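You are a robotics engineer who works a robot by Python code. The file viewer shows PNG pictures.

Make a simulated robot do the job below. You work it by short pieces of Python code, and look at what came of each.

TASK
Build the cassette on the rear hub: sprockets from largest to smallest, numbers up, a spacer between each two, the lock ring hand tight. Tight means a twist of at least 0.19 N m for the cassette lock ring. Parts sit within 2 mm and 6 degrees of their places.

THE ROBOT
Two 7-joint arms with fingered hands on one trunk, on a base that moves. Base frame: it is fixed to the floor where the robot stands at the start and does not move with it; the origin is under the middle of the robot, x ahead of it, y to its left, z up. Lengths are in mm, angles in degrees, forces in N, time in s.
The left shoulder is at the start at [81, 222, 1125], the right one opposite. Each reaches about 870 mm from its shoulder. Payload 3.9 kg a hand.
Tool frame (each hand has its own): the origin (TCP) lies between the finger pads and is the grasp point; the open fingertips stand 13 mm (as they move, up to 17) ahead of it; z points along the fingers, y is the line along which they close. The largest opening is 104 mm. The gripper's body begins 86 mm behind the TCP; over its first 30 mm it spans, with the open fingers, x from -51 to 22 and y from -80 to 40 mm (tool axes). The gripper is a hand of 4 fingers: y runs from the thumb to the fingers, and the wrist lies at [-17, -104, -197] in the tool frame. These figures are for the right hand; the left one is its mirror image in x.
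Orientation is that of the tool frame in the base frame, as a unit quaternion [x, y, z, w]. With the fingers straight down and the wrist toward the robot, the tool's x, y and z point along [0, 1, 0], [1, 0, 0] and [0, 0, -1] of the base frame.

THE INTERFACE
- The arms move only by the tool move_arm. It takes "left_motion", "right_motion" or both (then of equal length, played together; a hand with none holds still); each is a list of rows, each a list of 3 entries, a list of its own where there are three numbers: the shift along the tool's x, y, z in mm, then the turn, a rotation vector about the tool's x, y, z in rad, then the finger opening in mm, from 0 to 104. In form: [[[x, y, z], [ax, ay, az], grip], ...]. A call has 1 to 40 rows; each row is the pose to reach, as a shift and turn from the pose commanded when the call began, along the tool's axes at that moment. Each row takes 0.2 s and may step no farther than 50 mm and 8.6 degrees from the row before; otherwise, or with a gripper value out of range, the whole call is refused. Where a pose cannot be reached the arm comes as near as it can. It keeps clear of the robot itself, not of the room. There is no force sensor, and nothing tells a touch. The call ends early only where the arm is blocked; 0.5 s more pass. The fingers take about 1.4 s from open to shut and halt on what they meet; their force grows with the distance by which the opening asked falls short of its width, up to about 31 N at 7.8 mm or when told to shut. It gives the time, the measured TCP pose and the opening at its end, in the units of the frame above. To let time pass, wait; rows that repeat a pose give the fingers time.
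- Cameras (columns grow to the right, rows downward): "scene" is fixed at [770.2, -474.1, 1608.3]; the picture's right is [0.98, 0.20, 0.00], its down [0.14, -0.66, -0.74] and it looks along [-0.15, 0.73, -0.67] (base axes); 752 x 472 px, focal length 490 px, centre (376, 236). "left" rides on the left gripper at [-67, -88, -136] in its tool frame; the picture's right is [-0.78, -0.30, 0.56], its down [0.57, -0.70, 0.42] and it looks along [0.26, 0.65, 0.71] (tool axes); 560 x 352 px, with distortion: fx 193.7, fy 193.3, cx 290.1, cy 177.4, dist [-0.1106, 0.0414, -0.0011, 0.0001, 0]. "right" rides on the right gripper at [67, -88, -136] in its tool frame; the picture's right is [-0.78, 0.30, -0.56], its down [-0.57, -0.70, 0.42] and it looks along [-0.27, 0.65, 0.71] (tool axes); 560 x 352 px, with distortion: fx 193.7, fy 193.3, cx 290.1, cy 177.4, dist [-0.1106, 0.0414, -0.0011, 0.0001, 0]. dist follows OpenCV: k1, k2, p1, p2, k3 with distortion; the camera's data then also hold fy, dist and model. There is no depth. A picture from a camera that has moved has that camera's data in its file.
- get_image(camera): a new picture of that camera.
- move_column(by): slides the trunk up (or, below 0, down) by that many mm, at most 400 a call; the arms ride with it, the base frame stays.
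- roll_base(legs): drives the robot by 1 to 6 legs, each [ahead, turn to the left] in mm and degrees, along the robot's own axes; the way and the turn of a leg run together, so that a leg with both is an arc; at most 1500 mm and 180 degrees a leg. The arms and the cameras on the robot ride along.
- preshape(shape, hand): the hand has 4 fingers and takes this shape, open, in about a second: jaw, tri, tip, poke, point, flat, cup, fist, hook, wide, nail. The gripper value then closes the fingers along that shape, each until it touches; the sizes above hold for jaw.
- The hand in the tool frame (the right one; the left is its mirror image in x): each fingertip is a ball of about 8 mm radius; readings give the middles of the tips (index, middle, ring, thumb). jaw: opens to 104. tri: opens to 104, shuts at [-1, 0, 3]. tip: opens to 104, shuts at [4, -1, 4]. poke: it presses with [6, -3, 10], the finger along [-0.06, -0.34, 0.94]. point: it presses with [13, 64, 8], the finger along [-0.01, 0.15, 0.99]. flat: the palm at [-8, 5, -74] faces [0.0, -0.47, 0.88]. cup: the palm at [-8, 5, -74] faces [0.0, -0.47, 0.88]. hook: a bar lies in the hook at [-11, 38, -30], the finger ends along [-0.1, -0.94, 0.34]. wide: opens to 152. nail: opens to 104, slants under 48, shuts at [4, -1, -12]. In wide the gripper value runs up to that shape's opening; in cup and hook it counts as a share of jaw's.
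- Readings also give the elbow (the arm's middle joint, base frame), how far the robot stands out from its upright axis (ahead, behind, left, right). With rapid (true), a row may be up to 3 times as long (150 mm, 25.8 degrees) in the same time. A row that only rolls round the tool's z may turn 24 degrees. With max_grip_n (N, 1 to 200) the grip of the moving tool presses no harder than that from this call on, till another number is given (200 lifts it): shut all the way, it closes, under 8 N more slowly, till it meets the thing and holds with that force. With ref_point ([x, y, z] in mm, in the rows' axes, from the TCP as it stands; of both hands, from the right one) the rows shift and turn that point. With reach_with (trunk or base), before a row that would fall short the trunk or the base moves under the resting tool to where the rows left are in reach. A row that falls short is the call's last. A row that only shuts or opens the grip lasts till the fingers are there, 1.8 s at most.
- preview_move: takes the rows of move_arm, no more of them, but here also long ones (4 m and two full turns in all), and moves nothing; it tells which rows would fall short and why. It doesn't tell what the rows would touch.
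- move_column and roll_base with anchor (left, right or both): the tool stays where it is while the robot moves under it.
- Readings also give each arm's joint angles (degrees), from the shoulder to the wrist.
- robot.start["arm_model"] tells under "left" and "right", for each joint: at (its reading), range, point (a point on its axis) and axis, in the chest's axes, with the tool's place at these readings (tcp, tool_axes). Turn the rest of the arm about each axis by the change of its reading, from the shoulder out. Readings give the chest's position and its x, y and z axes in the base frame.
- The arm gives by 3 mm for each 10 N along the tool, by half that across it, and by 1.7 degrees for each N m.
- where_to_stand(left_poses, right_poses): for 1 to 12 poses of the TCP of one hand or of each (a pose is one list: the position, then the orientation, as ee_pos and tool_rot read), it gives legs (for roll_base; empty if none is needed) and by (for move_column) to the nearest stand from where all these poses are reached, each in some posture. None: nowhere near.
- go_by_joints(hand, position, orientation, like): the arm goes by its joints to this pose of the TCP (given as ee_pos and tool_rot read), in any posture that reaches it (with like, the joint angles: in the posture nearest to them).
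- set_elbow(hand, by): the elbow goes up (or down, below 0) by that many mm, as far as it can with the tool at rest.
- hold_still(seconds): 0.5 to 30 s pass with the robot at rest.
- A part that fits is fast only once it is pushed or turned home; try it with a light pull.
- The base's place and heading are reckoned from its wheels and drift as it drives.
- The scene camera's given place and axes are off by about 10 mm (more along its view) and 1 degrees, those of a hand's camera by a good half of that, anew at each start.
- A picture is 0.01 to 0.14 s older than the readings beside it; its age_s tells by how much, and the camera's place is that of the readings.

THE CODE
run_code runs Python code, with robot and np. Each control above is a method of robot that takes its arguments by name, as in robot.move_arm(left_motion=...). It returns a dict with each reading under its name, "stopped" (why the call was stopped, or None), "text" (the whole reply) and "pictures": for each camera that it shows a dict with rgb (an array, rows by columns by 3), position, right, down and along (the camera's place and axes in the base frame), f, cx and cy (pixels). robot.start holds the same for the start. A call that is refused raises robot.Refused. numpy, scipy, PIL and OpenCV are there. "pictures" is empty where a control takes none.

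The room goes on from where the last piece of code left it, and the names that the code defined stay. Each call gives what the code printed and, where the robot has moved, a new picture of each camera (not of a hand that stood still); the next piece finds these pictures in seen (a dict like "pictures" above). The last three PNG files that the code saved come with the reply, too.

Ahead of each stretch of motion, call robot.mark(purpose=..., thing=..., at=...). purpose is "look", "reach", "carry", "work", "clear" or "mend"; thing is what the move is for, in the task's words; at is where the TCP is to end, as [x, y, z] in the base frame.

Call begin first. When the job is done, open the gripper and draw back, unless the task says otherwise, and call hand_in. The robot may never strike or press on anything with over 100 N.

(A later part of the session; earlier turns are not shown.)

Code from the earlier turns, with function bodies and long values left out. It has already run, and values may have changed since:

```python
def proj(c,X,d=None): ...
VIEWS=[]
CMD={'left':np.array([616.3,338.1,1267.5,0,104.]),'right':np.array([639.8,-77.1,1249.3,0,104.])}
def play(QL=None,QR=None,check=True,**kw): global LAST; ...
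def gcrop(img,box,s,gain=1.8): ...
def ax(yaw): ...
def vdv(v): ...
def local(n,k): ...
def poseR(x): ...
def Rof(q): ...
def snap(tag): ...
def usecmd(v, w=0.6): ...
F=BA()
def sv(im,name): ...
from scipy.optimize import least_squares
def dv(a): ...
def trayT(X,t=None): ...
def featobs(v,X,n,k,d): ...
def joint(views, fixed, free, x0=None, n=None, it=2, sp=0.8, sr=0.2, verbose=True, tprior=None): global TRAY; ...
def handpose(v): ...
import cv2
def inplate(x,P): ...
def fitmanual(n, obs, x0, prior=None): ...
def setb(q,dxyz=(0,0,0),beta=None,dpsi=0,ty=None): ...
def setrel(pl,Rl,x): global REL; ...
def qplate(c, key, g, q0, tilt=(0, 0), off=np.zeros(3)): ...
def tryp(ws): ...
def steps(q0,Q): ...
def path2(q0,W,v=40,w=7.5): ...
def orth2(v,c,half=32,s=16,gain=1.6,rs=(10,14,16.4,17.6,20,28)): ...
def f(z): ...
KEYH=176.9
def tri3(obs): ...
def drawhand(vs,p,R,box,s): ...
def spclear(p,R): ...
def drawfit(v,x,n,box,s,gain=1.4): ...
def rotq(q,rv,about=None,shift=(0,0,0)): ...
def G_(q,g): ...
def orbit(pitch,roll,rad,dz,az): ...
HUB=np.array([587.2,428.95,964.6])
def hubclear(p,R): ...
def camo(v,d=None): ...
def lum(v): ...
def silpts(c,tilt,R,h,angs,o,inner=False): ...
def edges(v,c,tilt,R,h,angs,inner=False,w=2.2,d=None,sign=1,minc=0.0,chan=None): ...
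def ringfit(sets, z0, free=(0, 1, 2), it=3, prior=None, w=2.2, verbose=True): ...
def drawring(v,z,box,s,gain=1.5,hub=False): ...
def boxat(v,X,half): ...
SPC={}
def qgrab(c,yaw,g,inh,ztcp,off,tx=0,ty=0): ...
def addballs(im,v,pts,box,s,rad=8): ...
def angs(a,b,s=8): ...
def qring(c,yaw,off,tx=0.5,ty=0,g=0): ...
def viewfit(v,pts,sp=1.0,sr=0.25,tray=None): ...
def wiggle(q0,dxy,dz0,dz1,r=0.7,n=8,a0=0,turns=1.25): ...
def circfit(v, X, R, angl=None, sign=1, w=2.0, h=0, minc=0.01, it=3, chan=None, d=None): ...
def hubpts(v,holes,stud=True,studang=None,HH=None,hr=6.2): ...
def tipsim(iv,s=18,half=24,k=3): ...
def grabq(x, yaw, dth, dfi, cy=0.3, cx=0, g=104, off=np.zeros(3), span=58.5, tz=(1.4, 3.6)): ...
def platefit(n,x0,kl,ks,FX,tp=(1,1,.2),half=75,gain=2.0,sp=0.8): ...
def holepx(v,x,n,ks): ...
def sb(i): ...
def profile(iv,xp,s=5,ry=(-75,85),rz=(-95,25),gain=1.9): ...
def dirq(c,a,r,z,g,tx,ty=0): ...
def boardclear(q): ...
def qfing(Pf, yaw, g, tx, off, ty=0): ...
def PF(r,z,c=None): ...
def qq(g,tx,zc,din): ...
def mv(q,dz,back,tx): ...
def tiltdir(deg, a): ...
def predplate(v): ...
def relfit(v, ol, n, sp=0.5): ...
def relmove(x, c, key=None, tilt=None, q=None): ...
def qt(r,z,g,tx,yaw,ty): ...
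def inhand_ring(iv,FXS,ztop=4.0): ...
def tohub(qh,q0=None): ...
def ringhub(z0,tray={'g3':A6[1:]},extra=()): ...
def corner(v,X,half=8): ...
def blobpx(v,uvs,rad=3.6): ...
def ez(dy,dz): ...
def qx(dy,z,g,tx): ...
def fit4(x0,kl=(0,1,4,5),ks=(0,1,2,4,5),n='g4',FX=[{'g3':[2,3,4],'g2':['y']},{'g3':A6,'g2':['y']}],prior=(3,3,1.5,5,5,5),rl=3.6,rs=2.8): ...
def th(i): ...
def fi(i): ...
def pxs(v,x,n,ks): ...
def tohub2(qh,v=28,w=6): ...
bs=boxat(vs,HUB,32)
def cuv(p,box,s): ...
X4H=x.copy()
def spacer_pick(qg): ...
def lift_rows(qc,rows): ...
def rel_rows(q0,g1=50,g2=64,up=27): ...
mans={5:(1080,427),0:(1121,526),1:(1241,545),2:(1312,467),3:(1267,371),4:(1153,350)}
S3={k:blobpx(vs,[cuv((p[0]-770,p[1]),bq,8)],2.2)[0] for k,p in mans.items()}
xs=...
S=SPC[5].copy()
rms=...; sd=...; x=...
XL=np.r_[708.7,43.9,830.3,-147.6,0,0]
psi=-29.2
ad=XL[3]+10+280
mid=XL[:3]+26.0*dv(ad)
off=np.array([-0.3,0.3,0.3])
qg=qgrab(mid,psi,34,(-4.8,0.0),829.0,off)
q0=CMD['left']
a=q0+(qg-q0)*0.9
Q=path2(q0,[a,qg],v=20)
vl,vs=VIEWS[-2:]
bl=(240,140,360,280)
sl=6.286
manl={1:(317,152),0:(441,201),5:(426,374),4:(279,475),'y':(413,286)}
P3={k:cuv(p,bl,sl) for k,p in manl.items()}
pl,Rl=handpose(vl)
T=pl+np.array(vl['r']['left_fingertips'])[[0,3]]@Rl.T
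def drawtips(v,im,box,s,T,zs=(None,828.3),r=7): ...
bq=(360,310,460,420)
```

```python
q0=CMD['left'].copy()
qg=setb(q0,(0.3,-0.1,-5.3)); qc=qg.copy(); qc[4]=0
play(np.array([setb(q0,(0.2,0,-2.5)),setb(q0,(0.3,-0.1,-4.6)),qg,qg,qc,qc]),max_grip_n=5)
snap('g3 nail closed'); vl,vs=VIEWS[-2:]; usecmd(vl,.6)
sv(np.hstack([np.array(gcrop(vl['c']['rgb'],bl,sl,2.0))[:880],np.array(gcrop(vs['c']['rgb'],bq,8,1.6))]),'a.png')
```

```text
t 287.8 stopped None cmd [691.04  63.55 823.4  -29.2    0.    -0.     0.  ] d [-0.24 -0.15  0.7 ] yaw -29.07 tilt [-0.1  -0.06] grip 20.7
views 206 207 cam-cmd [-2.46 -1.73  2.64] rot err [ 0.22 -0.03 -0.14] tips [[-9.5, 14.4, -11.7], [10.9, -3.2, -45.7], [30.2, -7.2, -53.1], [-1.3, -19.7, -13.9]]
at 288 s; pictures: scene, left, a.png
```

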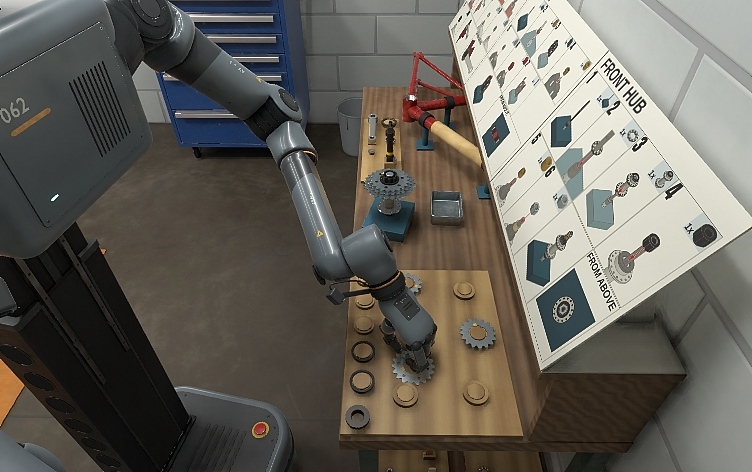

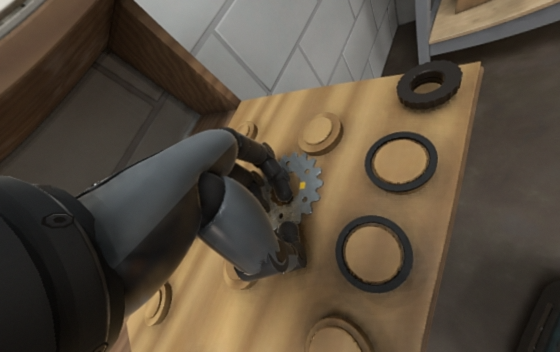

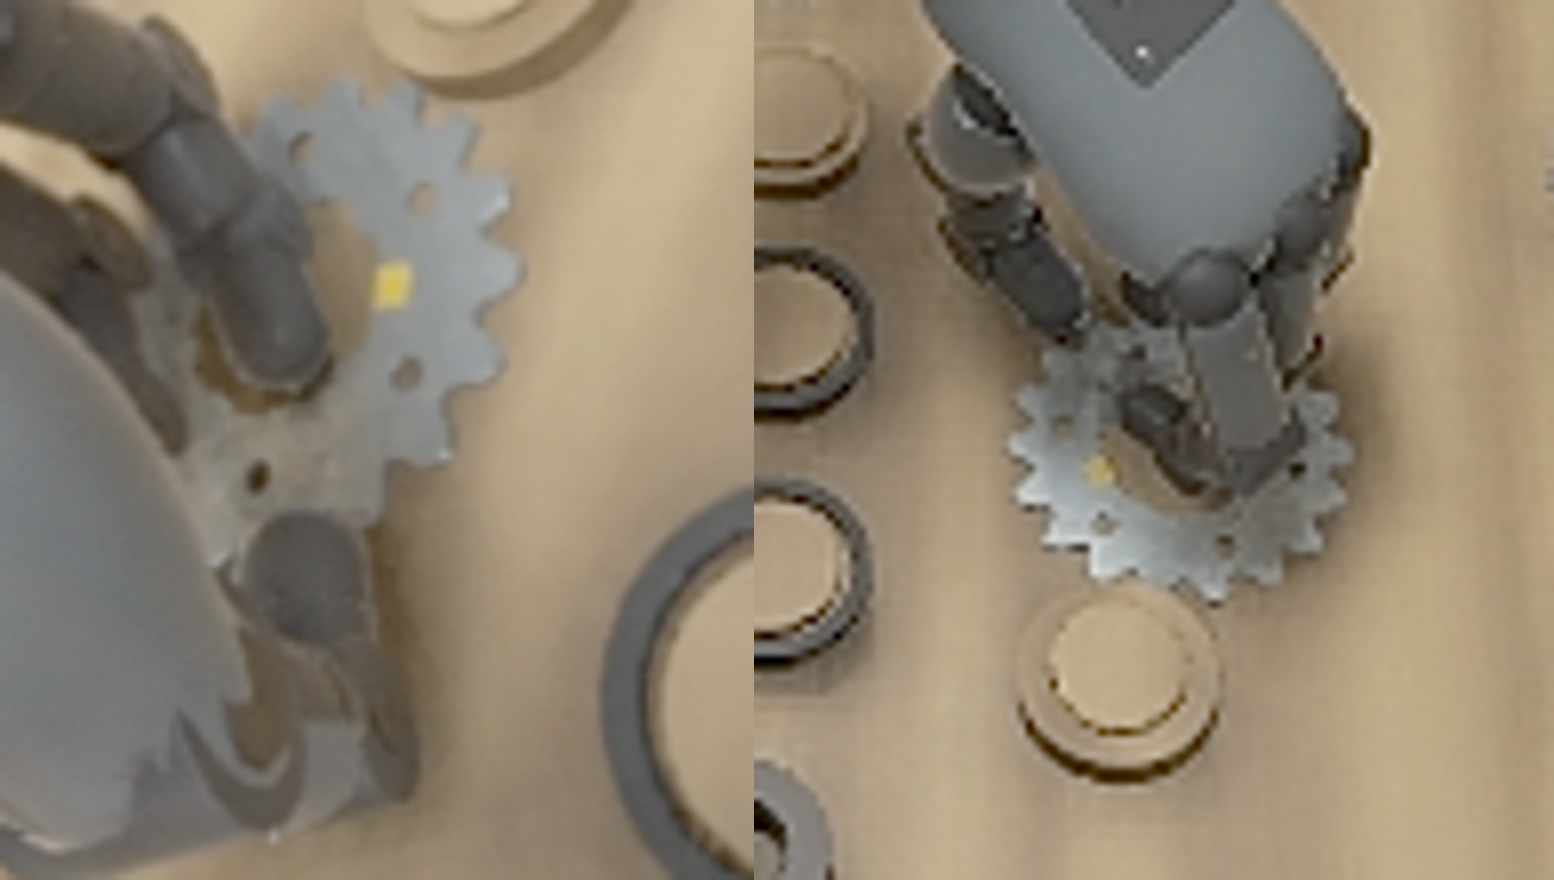

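```python
q0=CMD['left'].copy()
play(np.array([setb(q0,(0,0,2)),setb(q0,(0,0,6)),setb(q0,(0,0,12))]),max_grip_n=5)
snap('g3 nail lifted'); vl,vs=VIEWS[-2:]; usecmd(vl,.6)
sv(np.hstack([np.array(gcrop(vl['c']['rgb'],bl,sl,2.0))[:880],np.array(gcrop(vs['c']['rgb'],bq,8,1.6))]),'a.png')
```

```text
t 288.9 stopped None cmd [691.04  63.55 835.4  -29.2    0.    -0.     0.  ] d [-1.14  0.95 -0.1 ] yaw -29.07 tilt [-0.16  0.04] grip 14.8
views 208 209 cam-cmd [-2.17  0.84  0.84] rot err [ 0.24  0.01 -0.13] tips [[-8.7, 13.1, -11.5], [11.0, -2.9, -53.1], [31.1, -7.1, -60.6], [-0.1, -18.1, -12.8]]
at 289 s; pictures: scene, left, a.png
```

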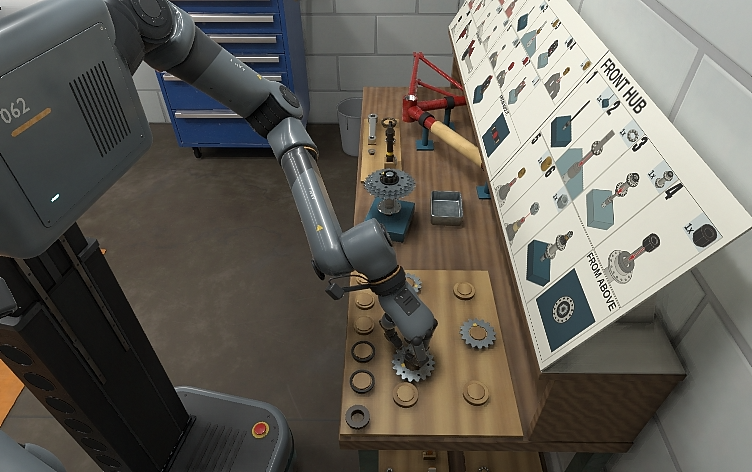

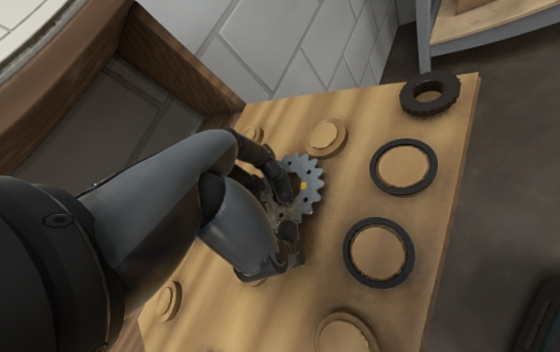

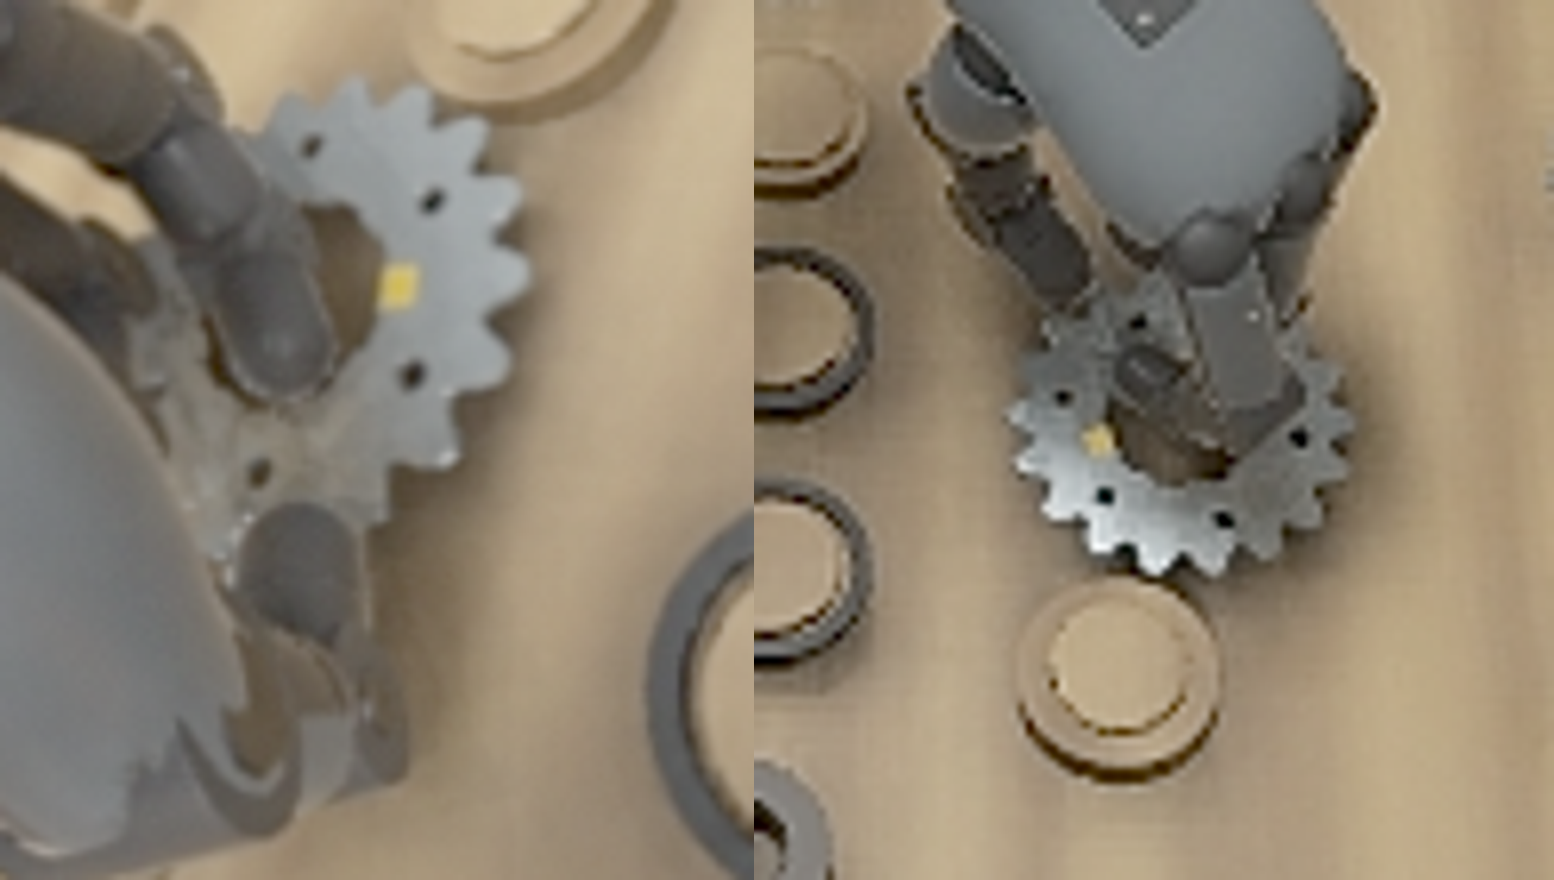

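```python
manl={1:(311,146),0:(432,202),5:(413,374),4:(259,473),'y':(399,286)}
P3={k:(blobpx(vl,[cuv(p,bl,sl)],2.6)[0] if k!='y' else cuv(p,bl,sl)) for k,p in manl.items()}
mans={4:(1138,322),5:(1063,397),0:(1106,496),1:(1225,519),2:(1299,438)}
S3={k:blobpx(vs,[cuv((p[0]-754,p[1]),bq,8)],2.2)[0] for k,p in mans.items()}
vl.pop('d',None)
# hand view from the two spacers on their pegs
ex=[]
for i in (4,5):
    S=SPC[i].copy(); S[0]-=.6
    z=ringfit([(vs,angs(0,360),False)],S,free=(0,1),verbose=False)
    z_=ringfit([(vl,angs(0,360),False)],z,free=(0,1),w=3,verbose=False)
    ex.append((z[:3],proj(vl['c'],z_[:3],vdv(vl))[0],.3)); print(z[:3],z_[:3])
viewfit(vl,ex,sp=1.0,sr=.2)
x,sd,rms=fitmanual('g3',[(vs,k,u) for k,u in S3.items()]+[(vl,k,u) for k,u in P3.items()],XL+[0,0,12,0,0,0],prior=np.array([5,5,5,10,10,10])); print('both',x,sd,rms)
pl,Rl=handpose(vl); setrel(pl,Rl,x); print('true-cmd',pl-CMD['left'][:3],REL[0],np.degrees(REL[1][:2,2]))
sv(np.hstack([drawfit(vl,x,'g3',bl,sl,2.0)[:880],drawfit(vs,x,'g3',bq,8,1.6)]),'a.png')
off=np.array([0.2,2.8,0.5])
qh=qplate(np.r_[HUB[:2],971],KEYH,0,np.r_[0,0,0,-65,0,0,0],off=off); print(qh)
```

```text
[615.94  49.62 838.7 ] [615.67  49.05 838.7 ]
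[628.71 -10.2  838.84] [628.1  -10.66 838.84]
view err [-0.53  0.22 -0.06 -0.06 -0.08 -0.08] res [ 0.3  0.3 -0.5 -0.2]
both [ 708.94   44.86  840.23 -149.4     0.94   -0.67] [0.16 0.11 0.24 0.31 0.58 0.63] 0.21921405682459982
true-cmd [-1.12  0.9   0.1 ] [-7.94 26.12 -4.84] [-1.12 -0.35]
[581.96 452.98 965.67 -62.65   0.     0.35  -1.12]
at 289 s; pictures: a.png
```

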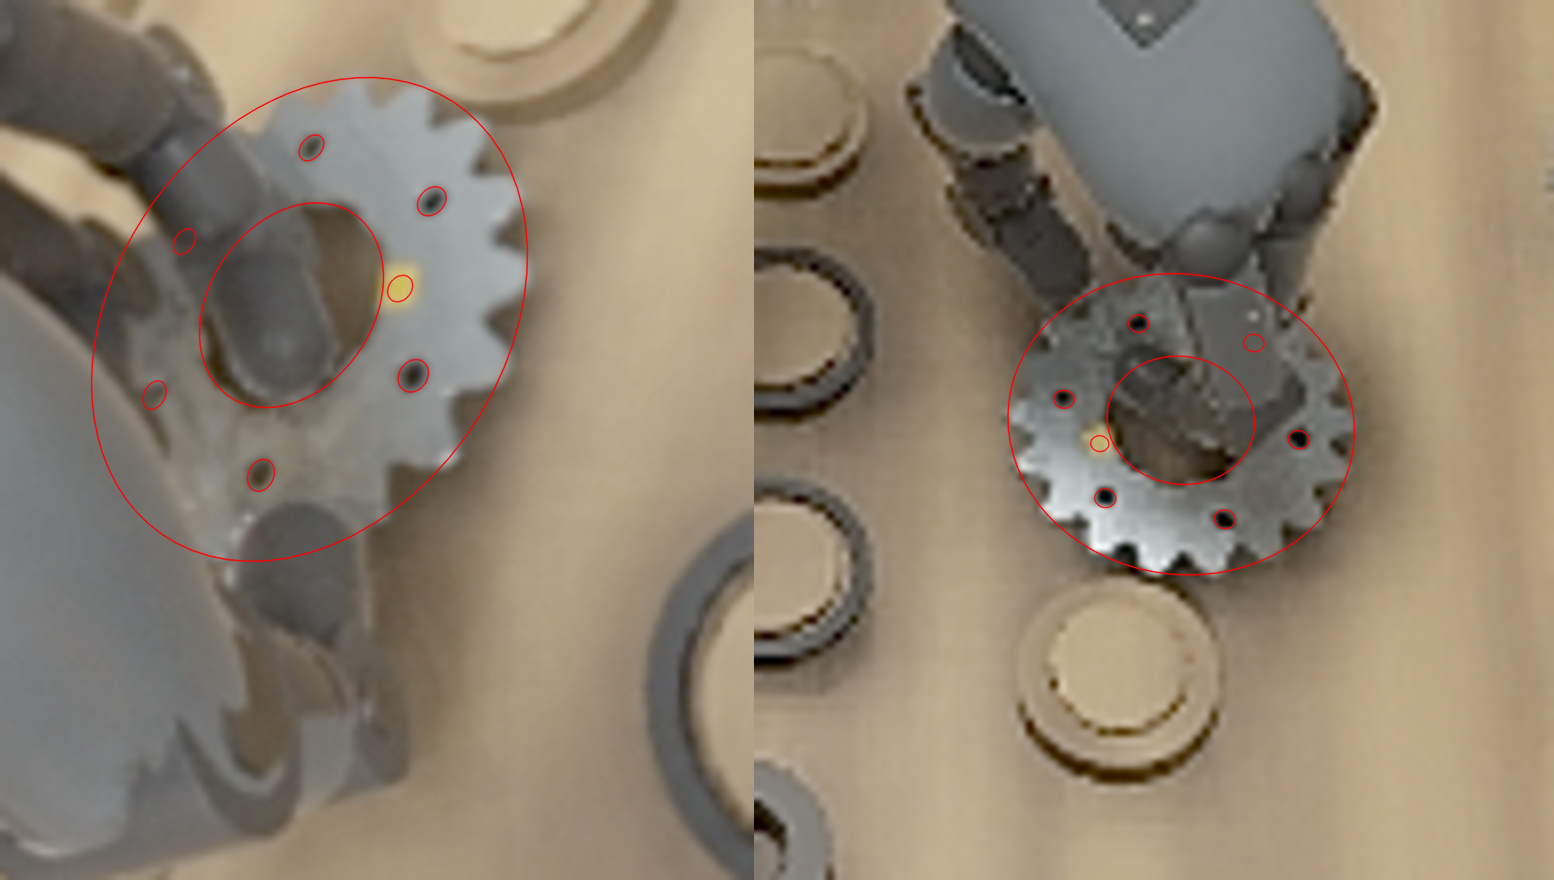

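```python
robot.mark(purpose='carry',thing='fourth sprocket',at=[582.0,453.0,961.0])
Q=tohub2(qh,v=32); print(len(Q),min(boardclear(q) for q in Q),min(spclear(q) for q in Q))
play(Q,max_grip_n=5)
snap('g3 hub hover2'); vl,vs=VIEWS[-2:]; usecmd(vl,.6)
sv(np.hstack([np.array(gcrop(vl['c']['rgb'],bl,sl,2.0))[:880],np.array(gcrop(vs['c']['rgb'],bs,13.75,1.4))]),'a.png')
print({k:np.round(blobpx(vl,[u],2.6)[0]-u,2) for k,u in P3.items() if k!='y'})
```

```text
Traceback (most recent call last):
  File "code240", line 2, in <module>
    Q=tohub2(qh,v=32); print(len(Q),min(boardclear(q) for q in Q),min(spclear(q) for q in Q))
                                                                  ~~~^^^^^^^^^^^^^^^^^^^^^^^
  File "code240", line 2, in <genexpr>
    Q=tohub2(qh,v=32); print(len(Q),min(boardclear(q) for q in Q),min(spclear(q) for q in Q))
                                                                      ~~~~~~~^^^
TypeError: spclear() missing 1 required positional argument: 'R'
at 289 s; pictures: none, as the robot has not moved
```

```python
Q=tohub2(qh,v=32); print(len(Q),min(boardclear(q) for q in Q),min(spclear(q[:3],Rof(q)) for q in Q))
play(Q,max_grip_n=5)
snap('g3 hub hover2'); vl,vs=VIEWS[-2:]; usecmd(vl,.6)
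sv(np.hstack([np.array(gcrop(vl['c']['rgb'],bl,sl,2.0))[:880],np.array(gcrop(vs['c']['rgb'],bs,13.75,1.4))]),'a.png')
print({k:np.round(blobpx(vl,[u],2.6)[0]-u,2) for k,u in P3.items() if k!='y'})
```

```text
17 116 114.96964953304216
t 292.8 stopped None cmd [581.96 452.98 965.67 -62.65   0.     0.35  -1.12] d [-0.76 -3.38  0.43] yaw -62.46 tilt [-1.06 -0.02] grip 0.3
views 210 211 cam-cmd [-1.26 -1.39  0.55] rot err [ 0.01  0.13 -0.17] tips [[-7.0, 2.7, -11.2], [11.0, -2.9, -53.1], [31.1, -7.1, -60.6], [-0.3, -7.3, -13.4]]
{1: array([-1.77, -2.12]), 0: array([-1.92,  3.21]), 5: array([-0.35,  4.75]), 4: array([-4.,  0.])}
at 293 s; pictures: scene, left, a.png
```

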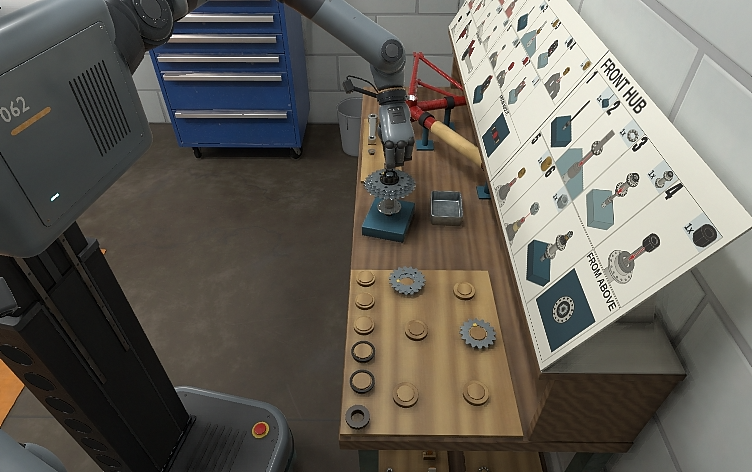

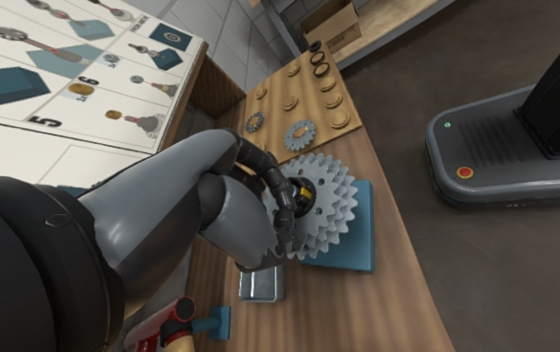

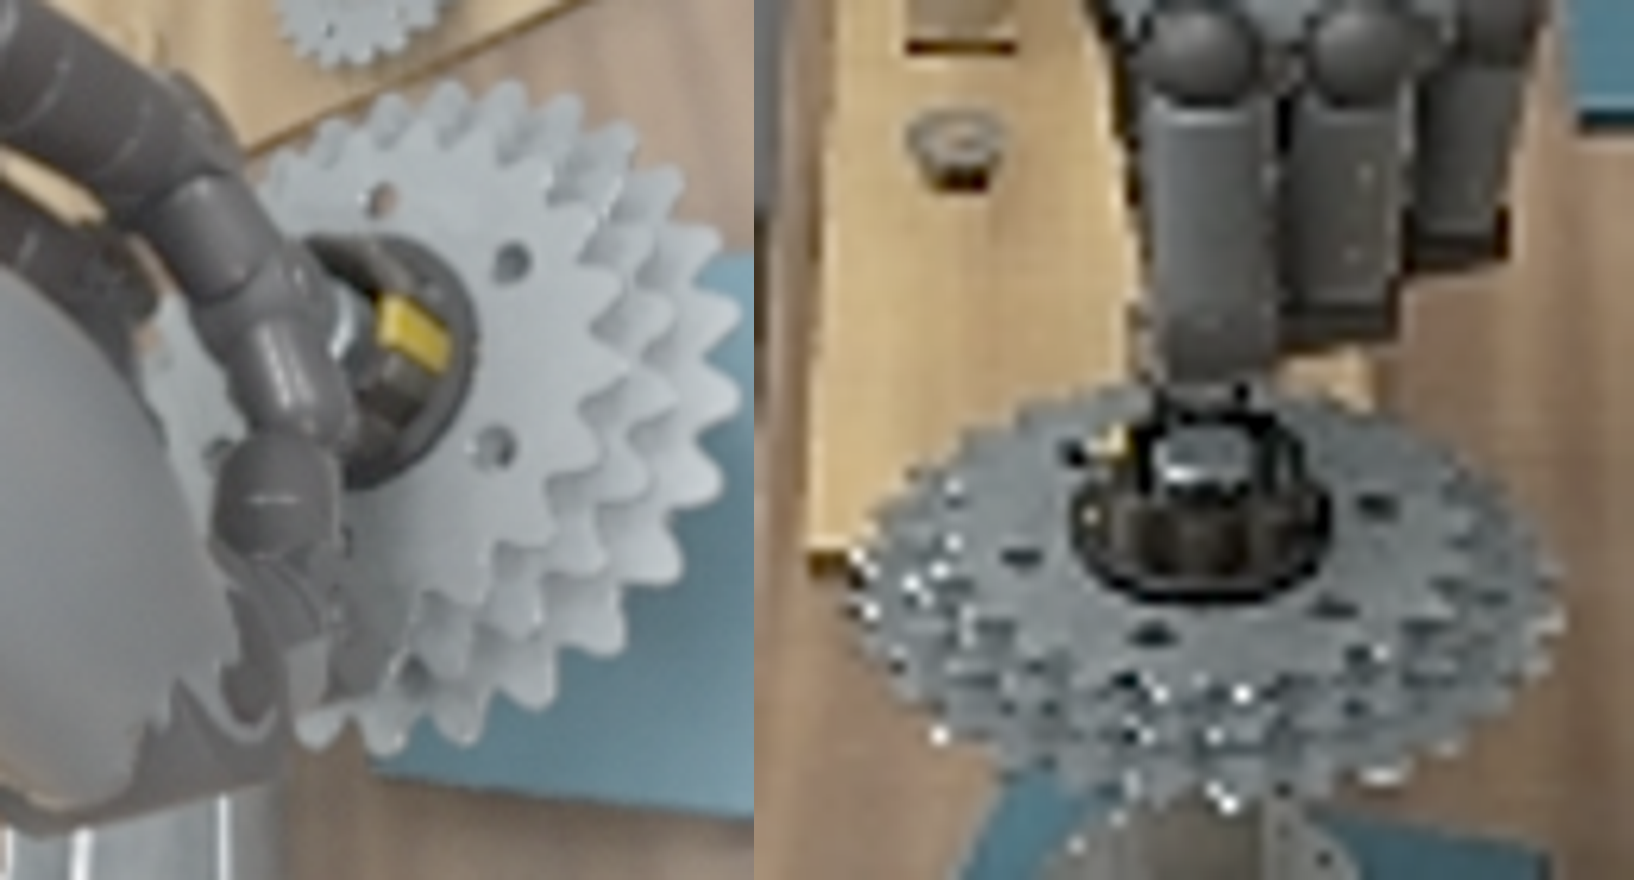

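```python
sv(np.hstack([np.array(gcrop(vs['c']['rgb'],(377,253,437,313),14,1.3)),np.array(gcrop(vl['c']['rgb'],(272,108,328,164),15,1.6))]),'a.png')
```

```text
at 293 s; pictures: a.png
```

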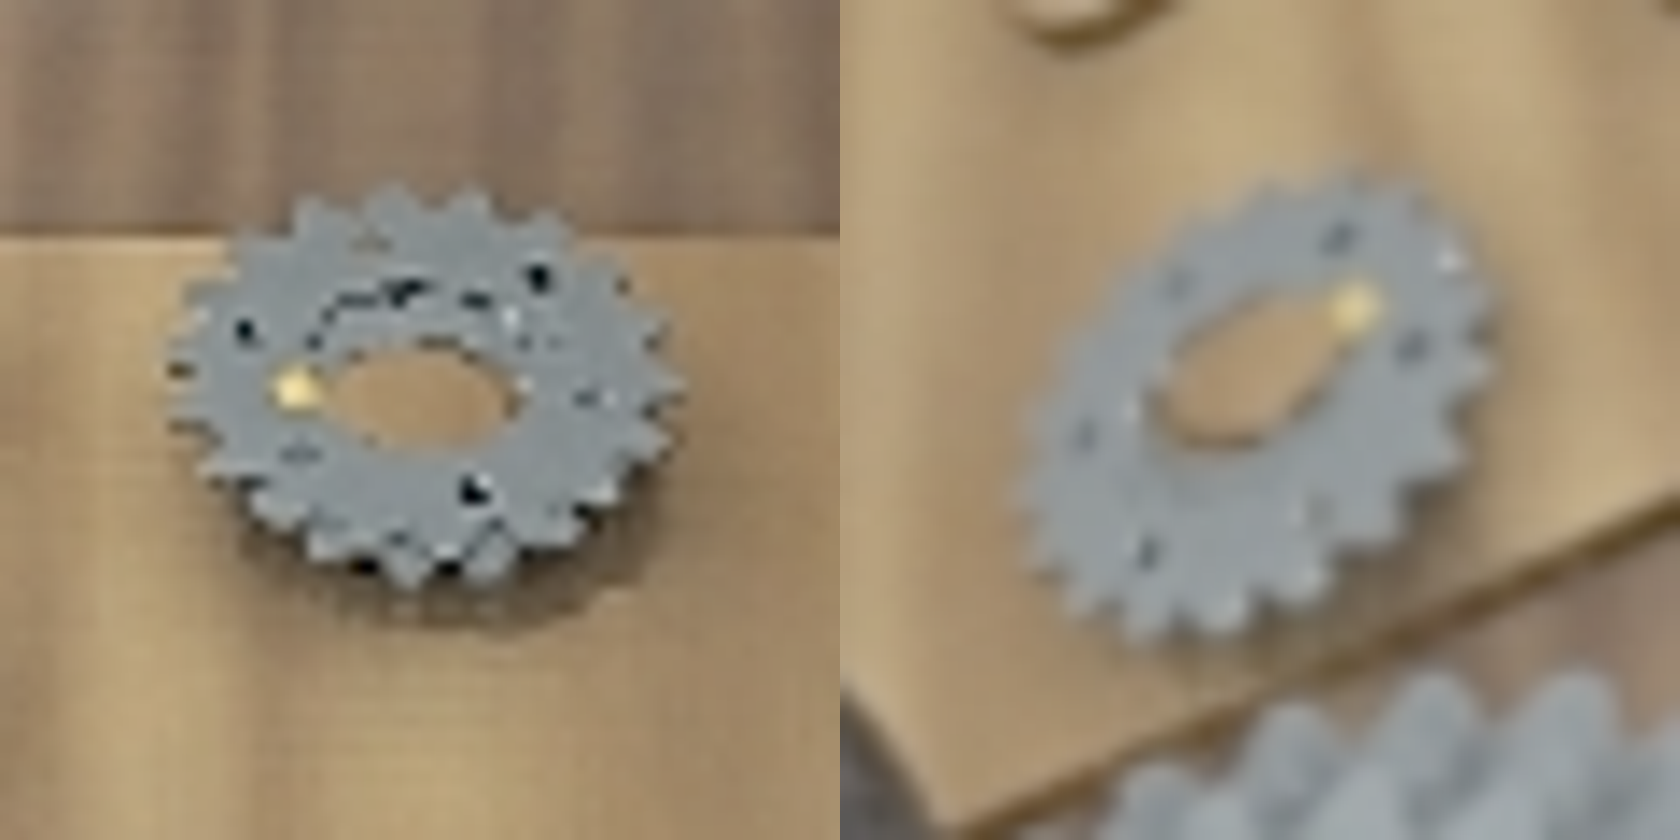

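```python
bq=(377,253,437,313); bl=(272,108,328,164)
mans={5:(245,330),0:(301,453),1:(475,491),2:(588,397),3:(539,278),4:(370,243),'y':(295,389)}
manl={0:(1340,237),5:(1413,347),4:(1313,510),3:(1147,552),2:(1087,436),1:(1178,283),'y':(1355,307)}
S3={k:cuv(p,bq,14) for k,p in mans.items()}; P3={k:cuv((p[0]-840,p[1]),bl,15) for k,p in manl.items()}
xs,sd,rms=fitmanual('g3',[(vs,k,u) for k,u in S3.items()],np.r_[666,240,840.2,-152,0,0],prior=np.array([30,30,.3,10,3,3])); print('scene',xs,sd,rms)
vl.pop('d',None)
H4={k:X4H[:3]*[0,0,0]+np.r_[HUB[:2],950]+poseR(np.r_[0,0,0,177.3,0,0])@local('g4',k) for k in range(6)}
b5=(240,140,360,280)
viewfit(vl,[(H4[k],cuv(p,b5,6.286),.3) for k,p in {1:(382,200),0:(511,261),5:(494,447)}.items()],sp=1.5,sr=.2,tray={'g2':['y']})
print(handpose(vl)[0]-CMD['left'][:3])
x,sd,rms=fitmanual('g3',[(vs,k,u) for k,u in S3.items()]+[(vl,k,u) for k,u in P3.items()],xs,prior=np.array([30,30,10,10,5,5])); print('both',x,sd,rms)
print(trayT(F['g1']))
def ground(v,uv,z):
    f=lambda p:proj(v['c'],np.r_[p,z],v.get('d',vdv(v)))[0]-uv
    return least_squares(f,[650,200]).x
for p in [(0,236),(200,236),(600,236),(830,236)]: print(ground(vs,cuv(p,bq,14),828.3))
sv(np.hstack([orth2(vs,x[:3],half=50,s=8,gain=1.2,rs=(16.4,34,38.5)),orth2(vl,x[:3],half=50,s=8,gain=1.4,rs=(16.4,34,38.5))]),'a.png')
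```

```text
scene [ 663.47  240.94  840.19 -152.82   -1.67    0.05] [0.2  0.38 0.3  0.62 0.88 1.03] 0.13453373500272428
view err [-1.59  0.88  0.39 -0.17  0.06 -0.03] res [-2.2  0.1 -0.5  0.   1.5 -0.1  2.   0.4]
[ 0.44  0.11 -0.21]
both [ 664.01  240.43  841.05 -152.99   -1.93   -0.27] [0.15 0.19 0.19 0.37 0.62 0.59] 0.19655103257609938
[665.33 230.08 838.14]
[594.3  264.38]
[624.42 271.01]
[684.66 284.28]
[719.29 291.9 ]
at 293 s; pictures: a.png
```

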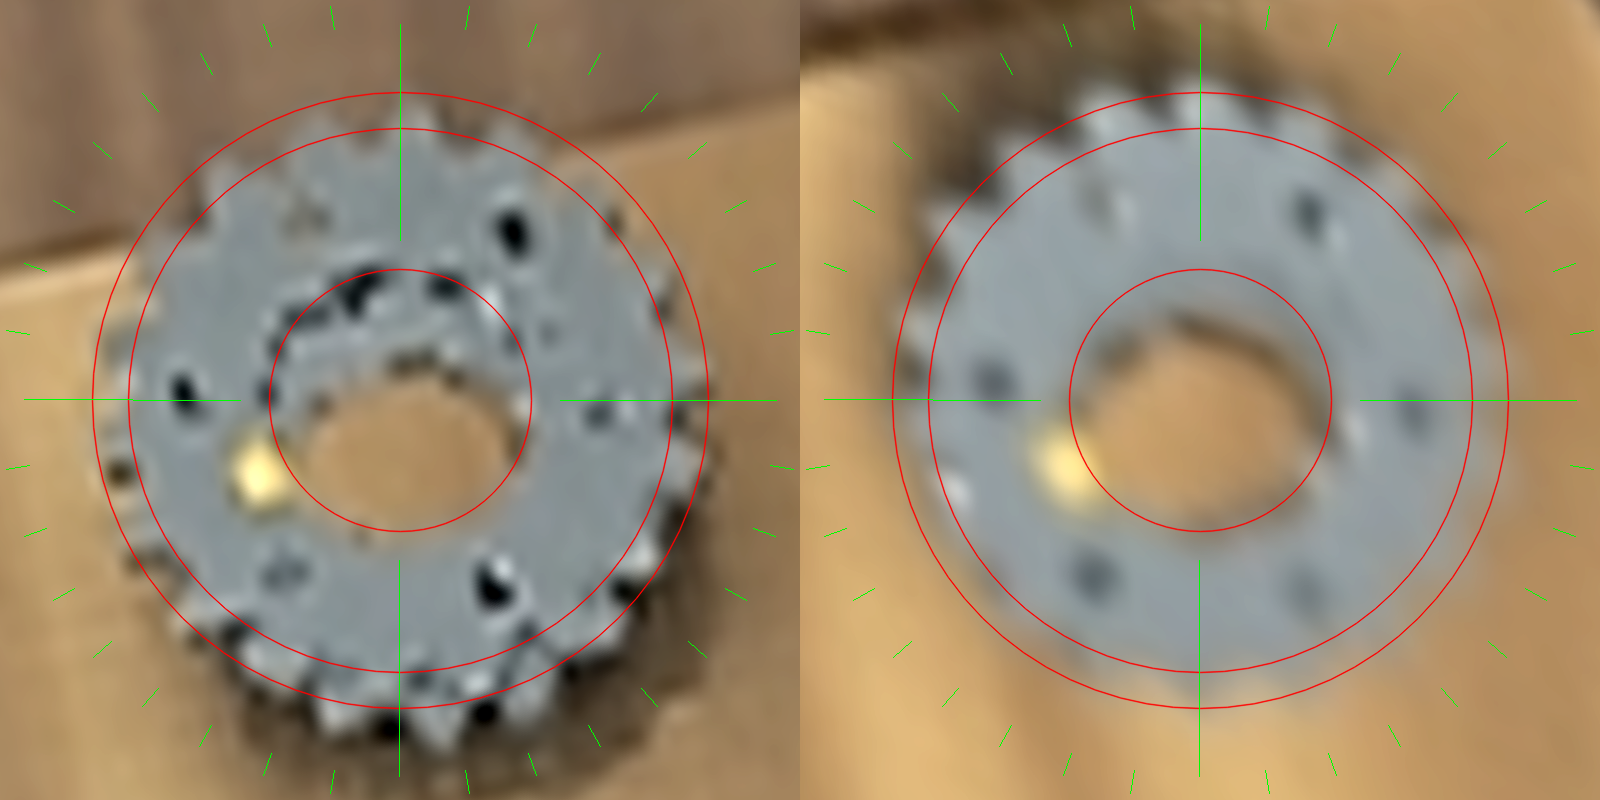

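```python
XL=np.r_[663.8,240.6,840.5,-152.9,0,0]
off=np.array([1.3,-2.6,0.7])
qg=qgrab(XL,37.1,86,(-0.3,4.0),841.4,off,tx=0.7); qh=setb(qg,(0,0,17)); print(qg)
q0=CMD['left']; D=qh-q0
a=q0+D*0.04; a[2]=984; a[4]=10; b=q0+D*0.4; b[2]=992; b[4]=60; c=q0+D*0.75; c[2]=935; c[4]=86; d=q0+D*0.98; d[2]=qh[2]+18; d[4]=86
Q=path2(q0,[a,b,c,d,qh]); print(len(Q),min(boardclear(q) for q in Q)); print(np.round(Q[:,:5]))
robot.mark(purpose='mend',thing='fourth sprocket',at=[float(v) for v in qg[:3]])
play(Q,max_grip_n=5)
r=robot.preshape(shape='tri',hand='left'); LAST=r; CMD['left'][4]=104
snap('g3 hover3'); vl,vs=VIEWS[-2:]; usecmd(vl,.6)
bx=boxat(vl,XL[:3],50); bxs=boxat(vs,XL[:3],30)
sv(np.hstack([drawfit(vl,XL,'g3',bx,8.4,2.0),drawfit(vs,XL,'g3',bxs,14,1.2)]),'a.png')
```

```text
[659.13 241.03 840.7   37.1   86.     0.7    0.  ]
16 105
[[584. 447. 980. -60.   7.]
 [588. 435. 986. -54.  18.]
 [594. 420. 989. -47.  30.]
 [599. 405. 991. -40.  40.]
 [605. 390. 992. -33.  49.]
 [610. 375. 992. -26.  57.]
 [616. 360. 991. -19.  64.]
 [621. 345. 983. -12.  71.]
 [627. 330. 971.  -5.  78.]
 [632. 315. 956.   2.  83.]
 [638. 300. 940.  10.  86.]
 [643. 285. 926.  17.  86.]
 [649. 269. 912.  24.  86.]
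 [654. 254. 894.  31.  86.]
 [658. 244. 872.  36.  86.]
 [659. 241. 858.  37.  86.]]
t 296.5 stopped None cmd [659.13 241.03 857.7   37.1   86.     0.7   -0.  ] d [-0.53  0.17  0.2 ] yaw 37.13 tilt [-0.72 -0.41] grip 82.7
views 212 213 cam-cmd [-0.29 -2.06 -0.36] rot err [0.18 0.06 0.01] tips [[-12.6, 59.5, 3.7], [10.8, 52.7, 4.6], [30.2, -6.5, -54.8], [0.4, -60.2, 0.9]]
at 297 s; pictures: scene, left, a.png
```

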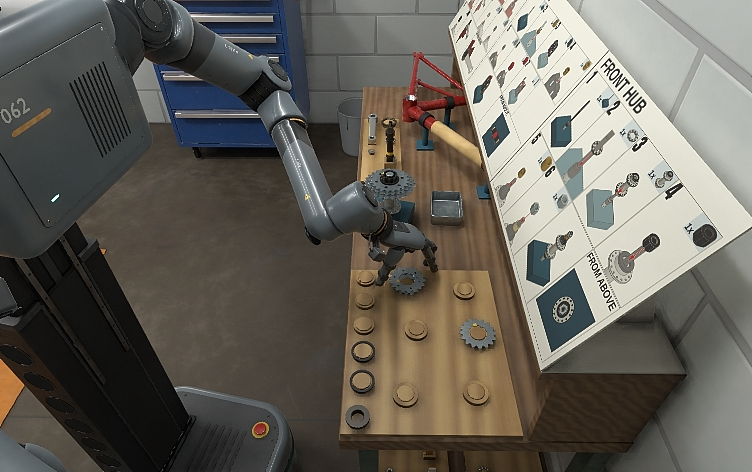

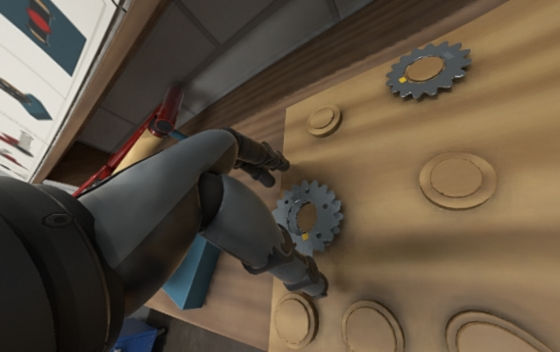

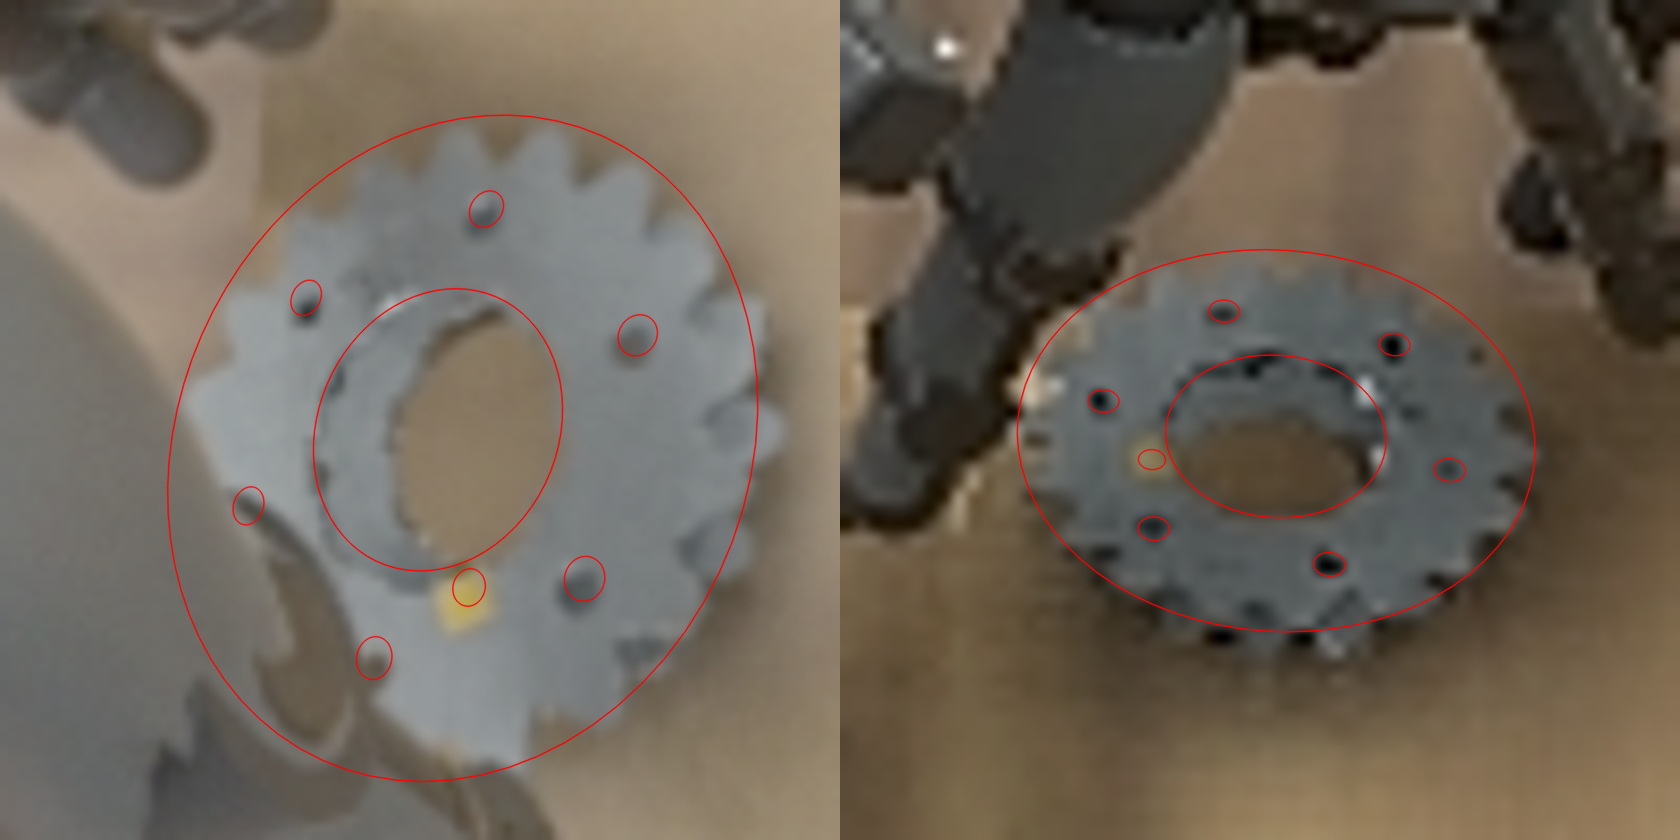

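```python
manl={0:(580,590),1:(635,346),2:(483,219),3:(305,307),'y':(464,601)}
P3={k:cuv(p,bx,8.4) for k,p in manl.items()}
mans={5:(1100,400),0:(1153,528),1:(1328,565),2:(1449,469),3:(1392,345),4:(1222,313)}
S3={k:cuv((p[0]-840,p[1]),bxs,14) for k,p in mans.items()}
vl.pop('d',None)
uvy=featobs(vl,trayT(F['y2']),'g2','y',vdv(vl))[0]
d0=vdv(vl)
def f(z):
    d=d0+np.r_[z[6:9],np.radians(z[9:12])]
    r=[(proj(vl['c'],z[:3]+poseR(z)@local('g3',k),d)[0]-u)/.25 for k,u in P3.items()]+[(proj(vs['c'],z[:3]+poseR(z)@local('g3',k),vdv(vs))[0]-u)/.2 for k,u in S3.items()]
    r+=[(proj(vl['c'],trayT(F['y2']),d)[0]-uvy)/.4,z[6:9]/1.3,z[9:]/.25,[(z[2]-840.3)/.4]]
    return np.concatenate(r)
s=least_squares(f,np.r_[XL,np.zeros(6)]); z=s.x; print(z,np.round(s.fun,1)); vl['d']=d0+np.r_[z[6:9],np.radians(z[9:12])]
XL=z[:6].copy(); pl,Rl=handpose(vl); print('true-cmd',pl-CMD['left'][:3],'in hand',Rl.T@(XL[:3]-pl),'normal',np.degrees(Rl.T[:2,2]))
```

```text
[ 663.61  240.29  840.55 -153.17   -0.37   -0.09    0.24   -0.6    -0.43    0.19    0.11    0.15] [ 0.1  0.2 -0.7  0.2  0.1  0.3 -0.6  0.5  0.6 -1.1  0.6  0.4 -0.7  0.1 -0.5 -0.2 -0.5  0.7  0.4  0.4  0.3 -0.3  0.8 -0.1  0.2 -0.5 -0.3  0.8  0.4  0.6  0.6]
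true-cmd [ 0.16 -1.15  0.09] in hand [-2.27  3.96 17.18] normal [ 0.02 -0.83]
at 297 s; pictures: none, as the robot has not moved
```

```python
q0=CMD['left'].copy(); xh,yh=ax(q0[3])
qg=setb(q0,xh*-1.9+yh*0.0); qg[2]=840.6; qg[4]=85; qg[3]=36.9
Q=[q0+(qg-q0)*u for u in (0.3,0.7,0.95,1,1)]
for q in Q: q[4]=85
Q[0][:2]=q0[:2]+(qg-q0)[:2]*.7; Q[1][:2]=qg[:2]; Q[2][:2]=qg[:2]
qc=qg.copy(); qc[4]=0
play(np.array(Q+[qc,qc]),max_grip_n=5)
snap('g3 closed3'); vl,vs=VIEWS[-2:]; usecmd(vl,.6)
bx=(240,155,350,265)
sv(np.hstack([np.array(gcrop(vl['c']['rgb'],bx,8,2.0)),np.array(gcrop(vs['c']['rgb'],boxat(vs,XL[:3],40),11,1.4))]),'a.png')
```

```text
t 300.0 stopped None cmd [660.27 239.51 840.6   36.9    0.     0.7   -0.  ] d [-0.97 -0.11  1.2 ] yaw 37.13 tilt [-0.31 -0.1 ] grip 68.6
views 214 215 cam-cmd [-0.91 -1.15  2.7 ] rot err [-0.25  0.16 -0.16] tips [[-10.7, 43.0, 3.8], [10.2, 43.3, 3.8], [29.7, -6.9, -55.0], [-0.1, -44.3, 3.2]]
at 300 s; pictures: scene, left, a.png
```

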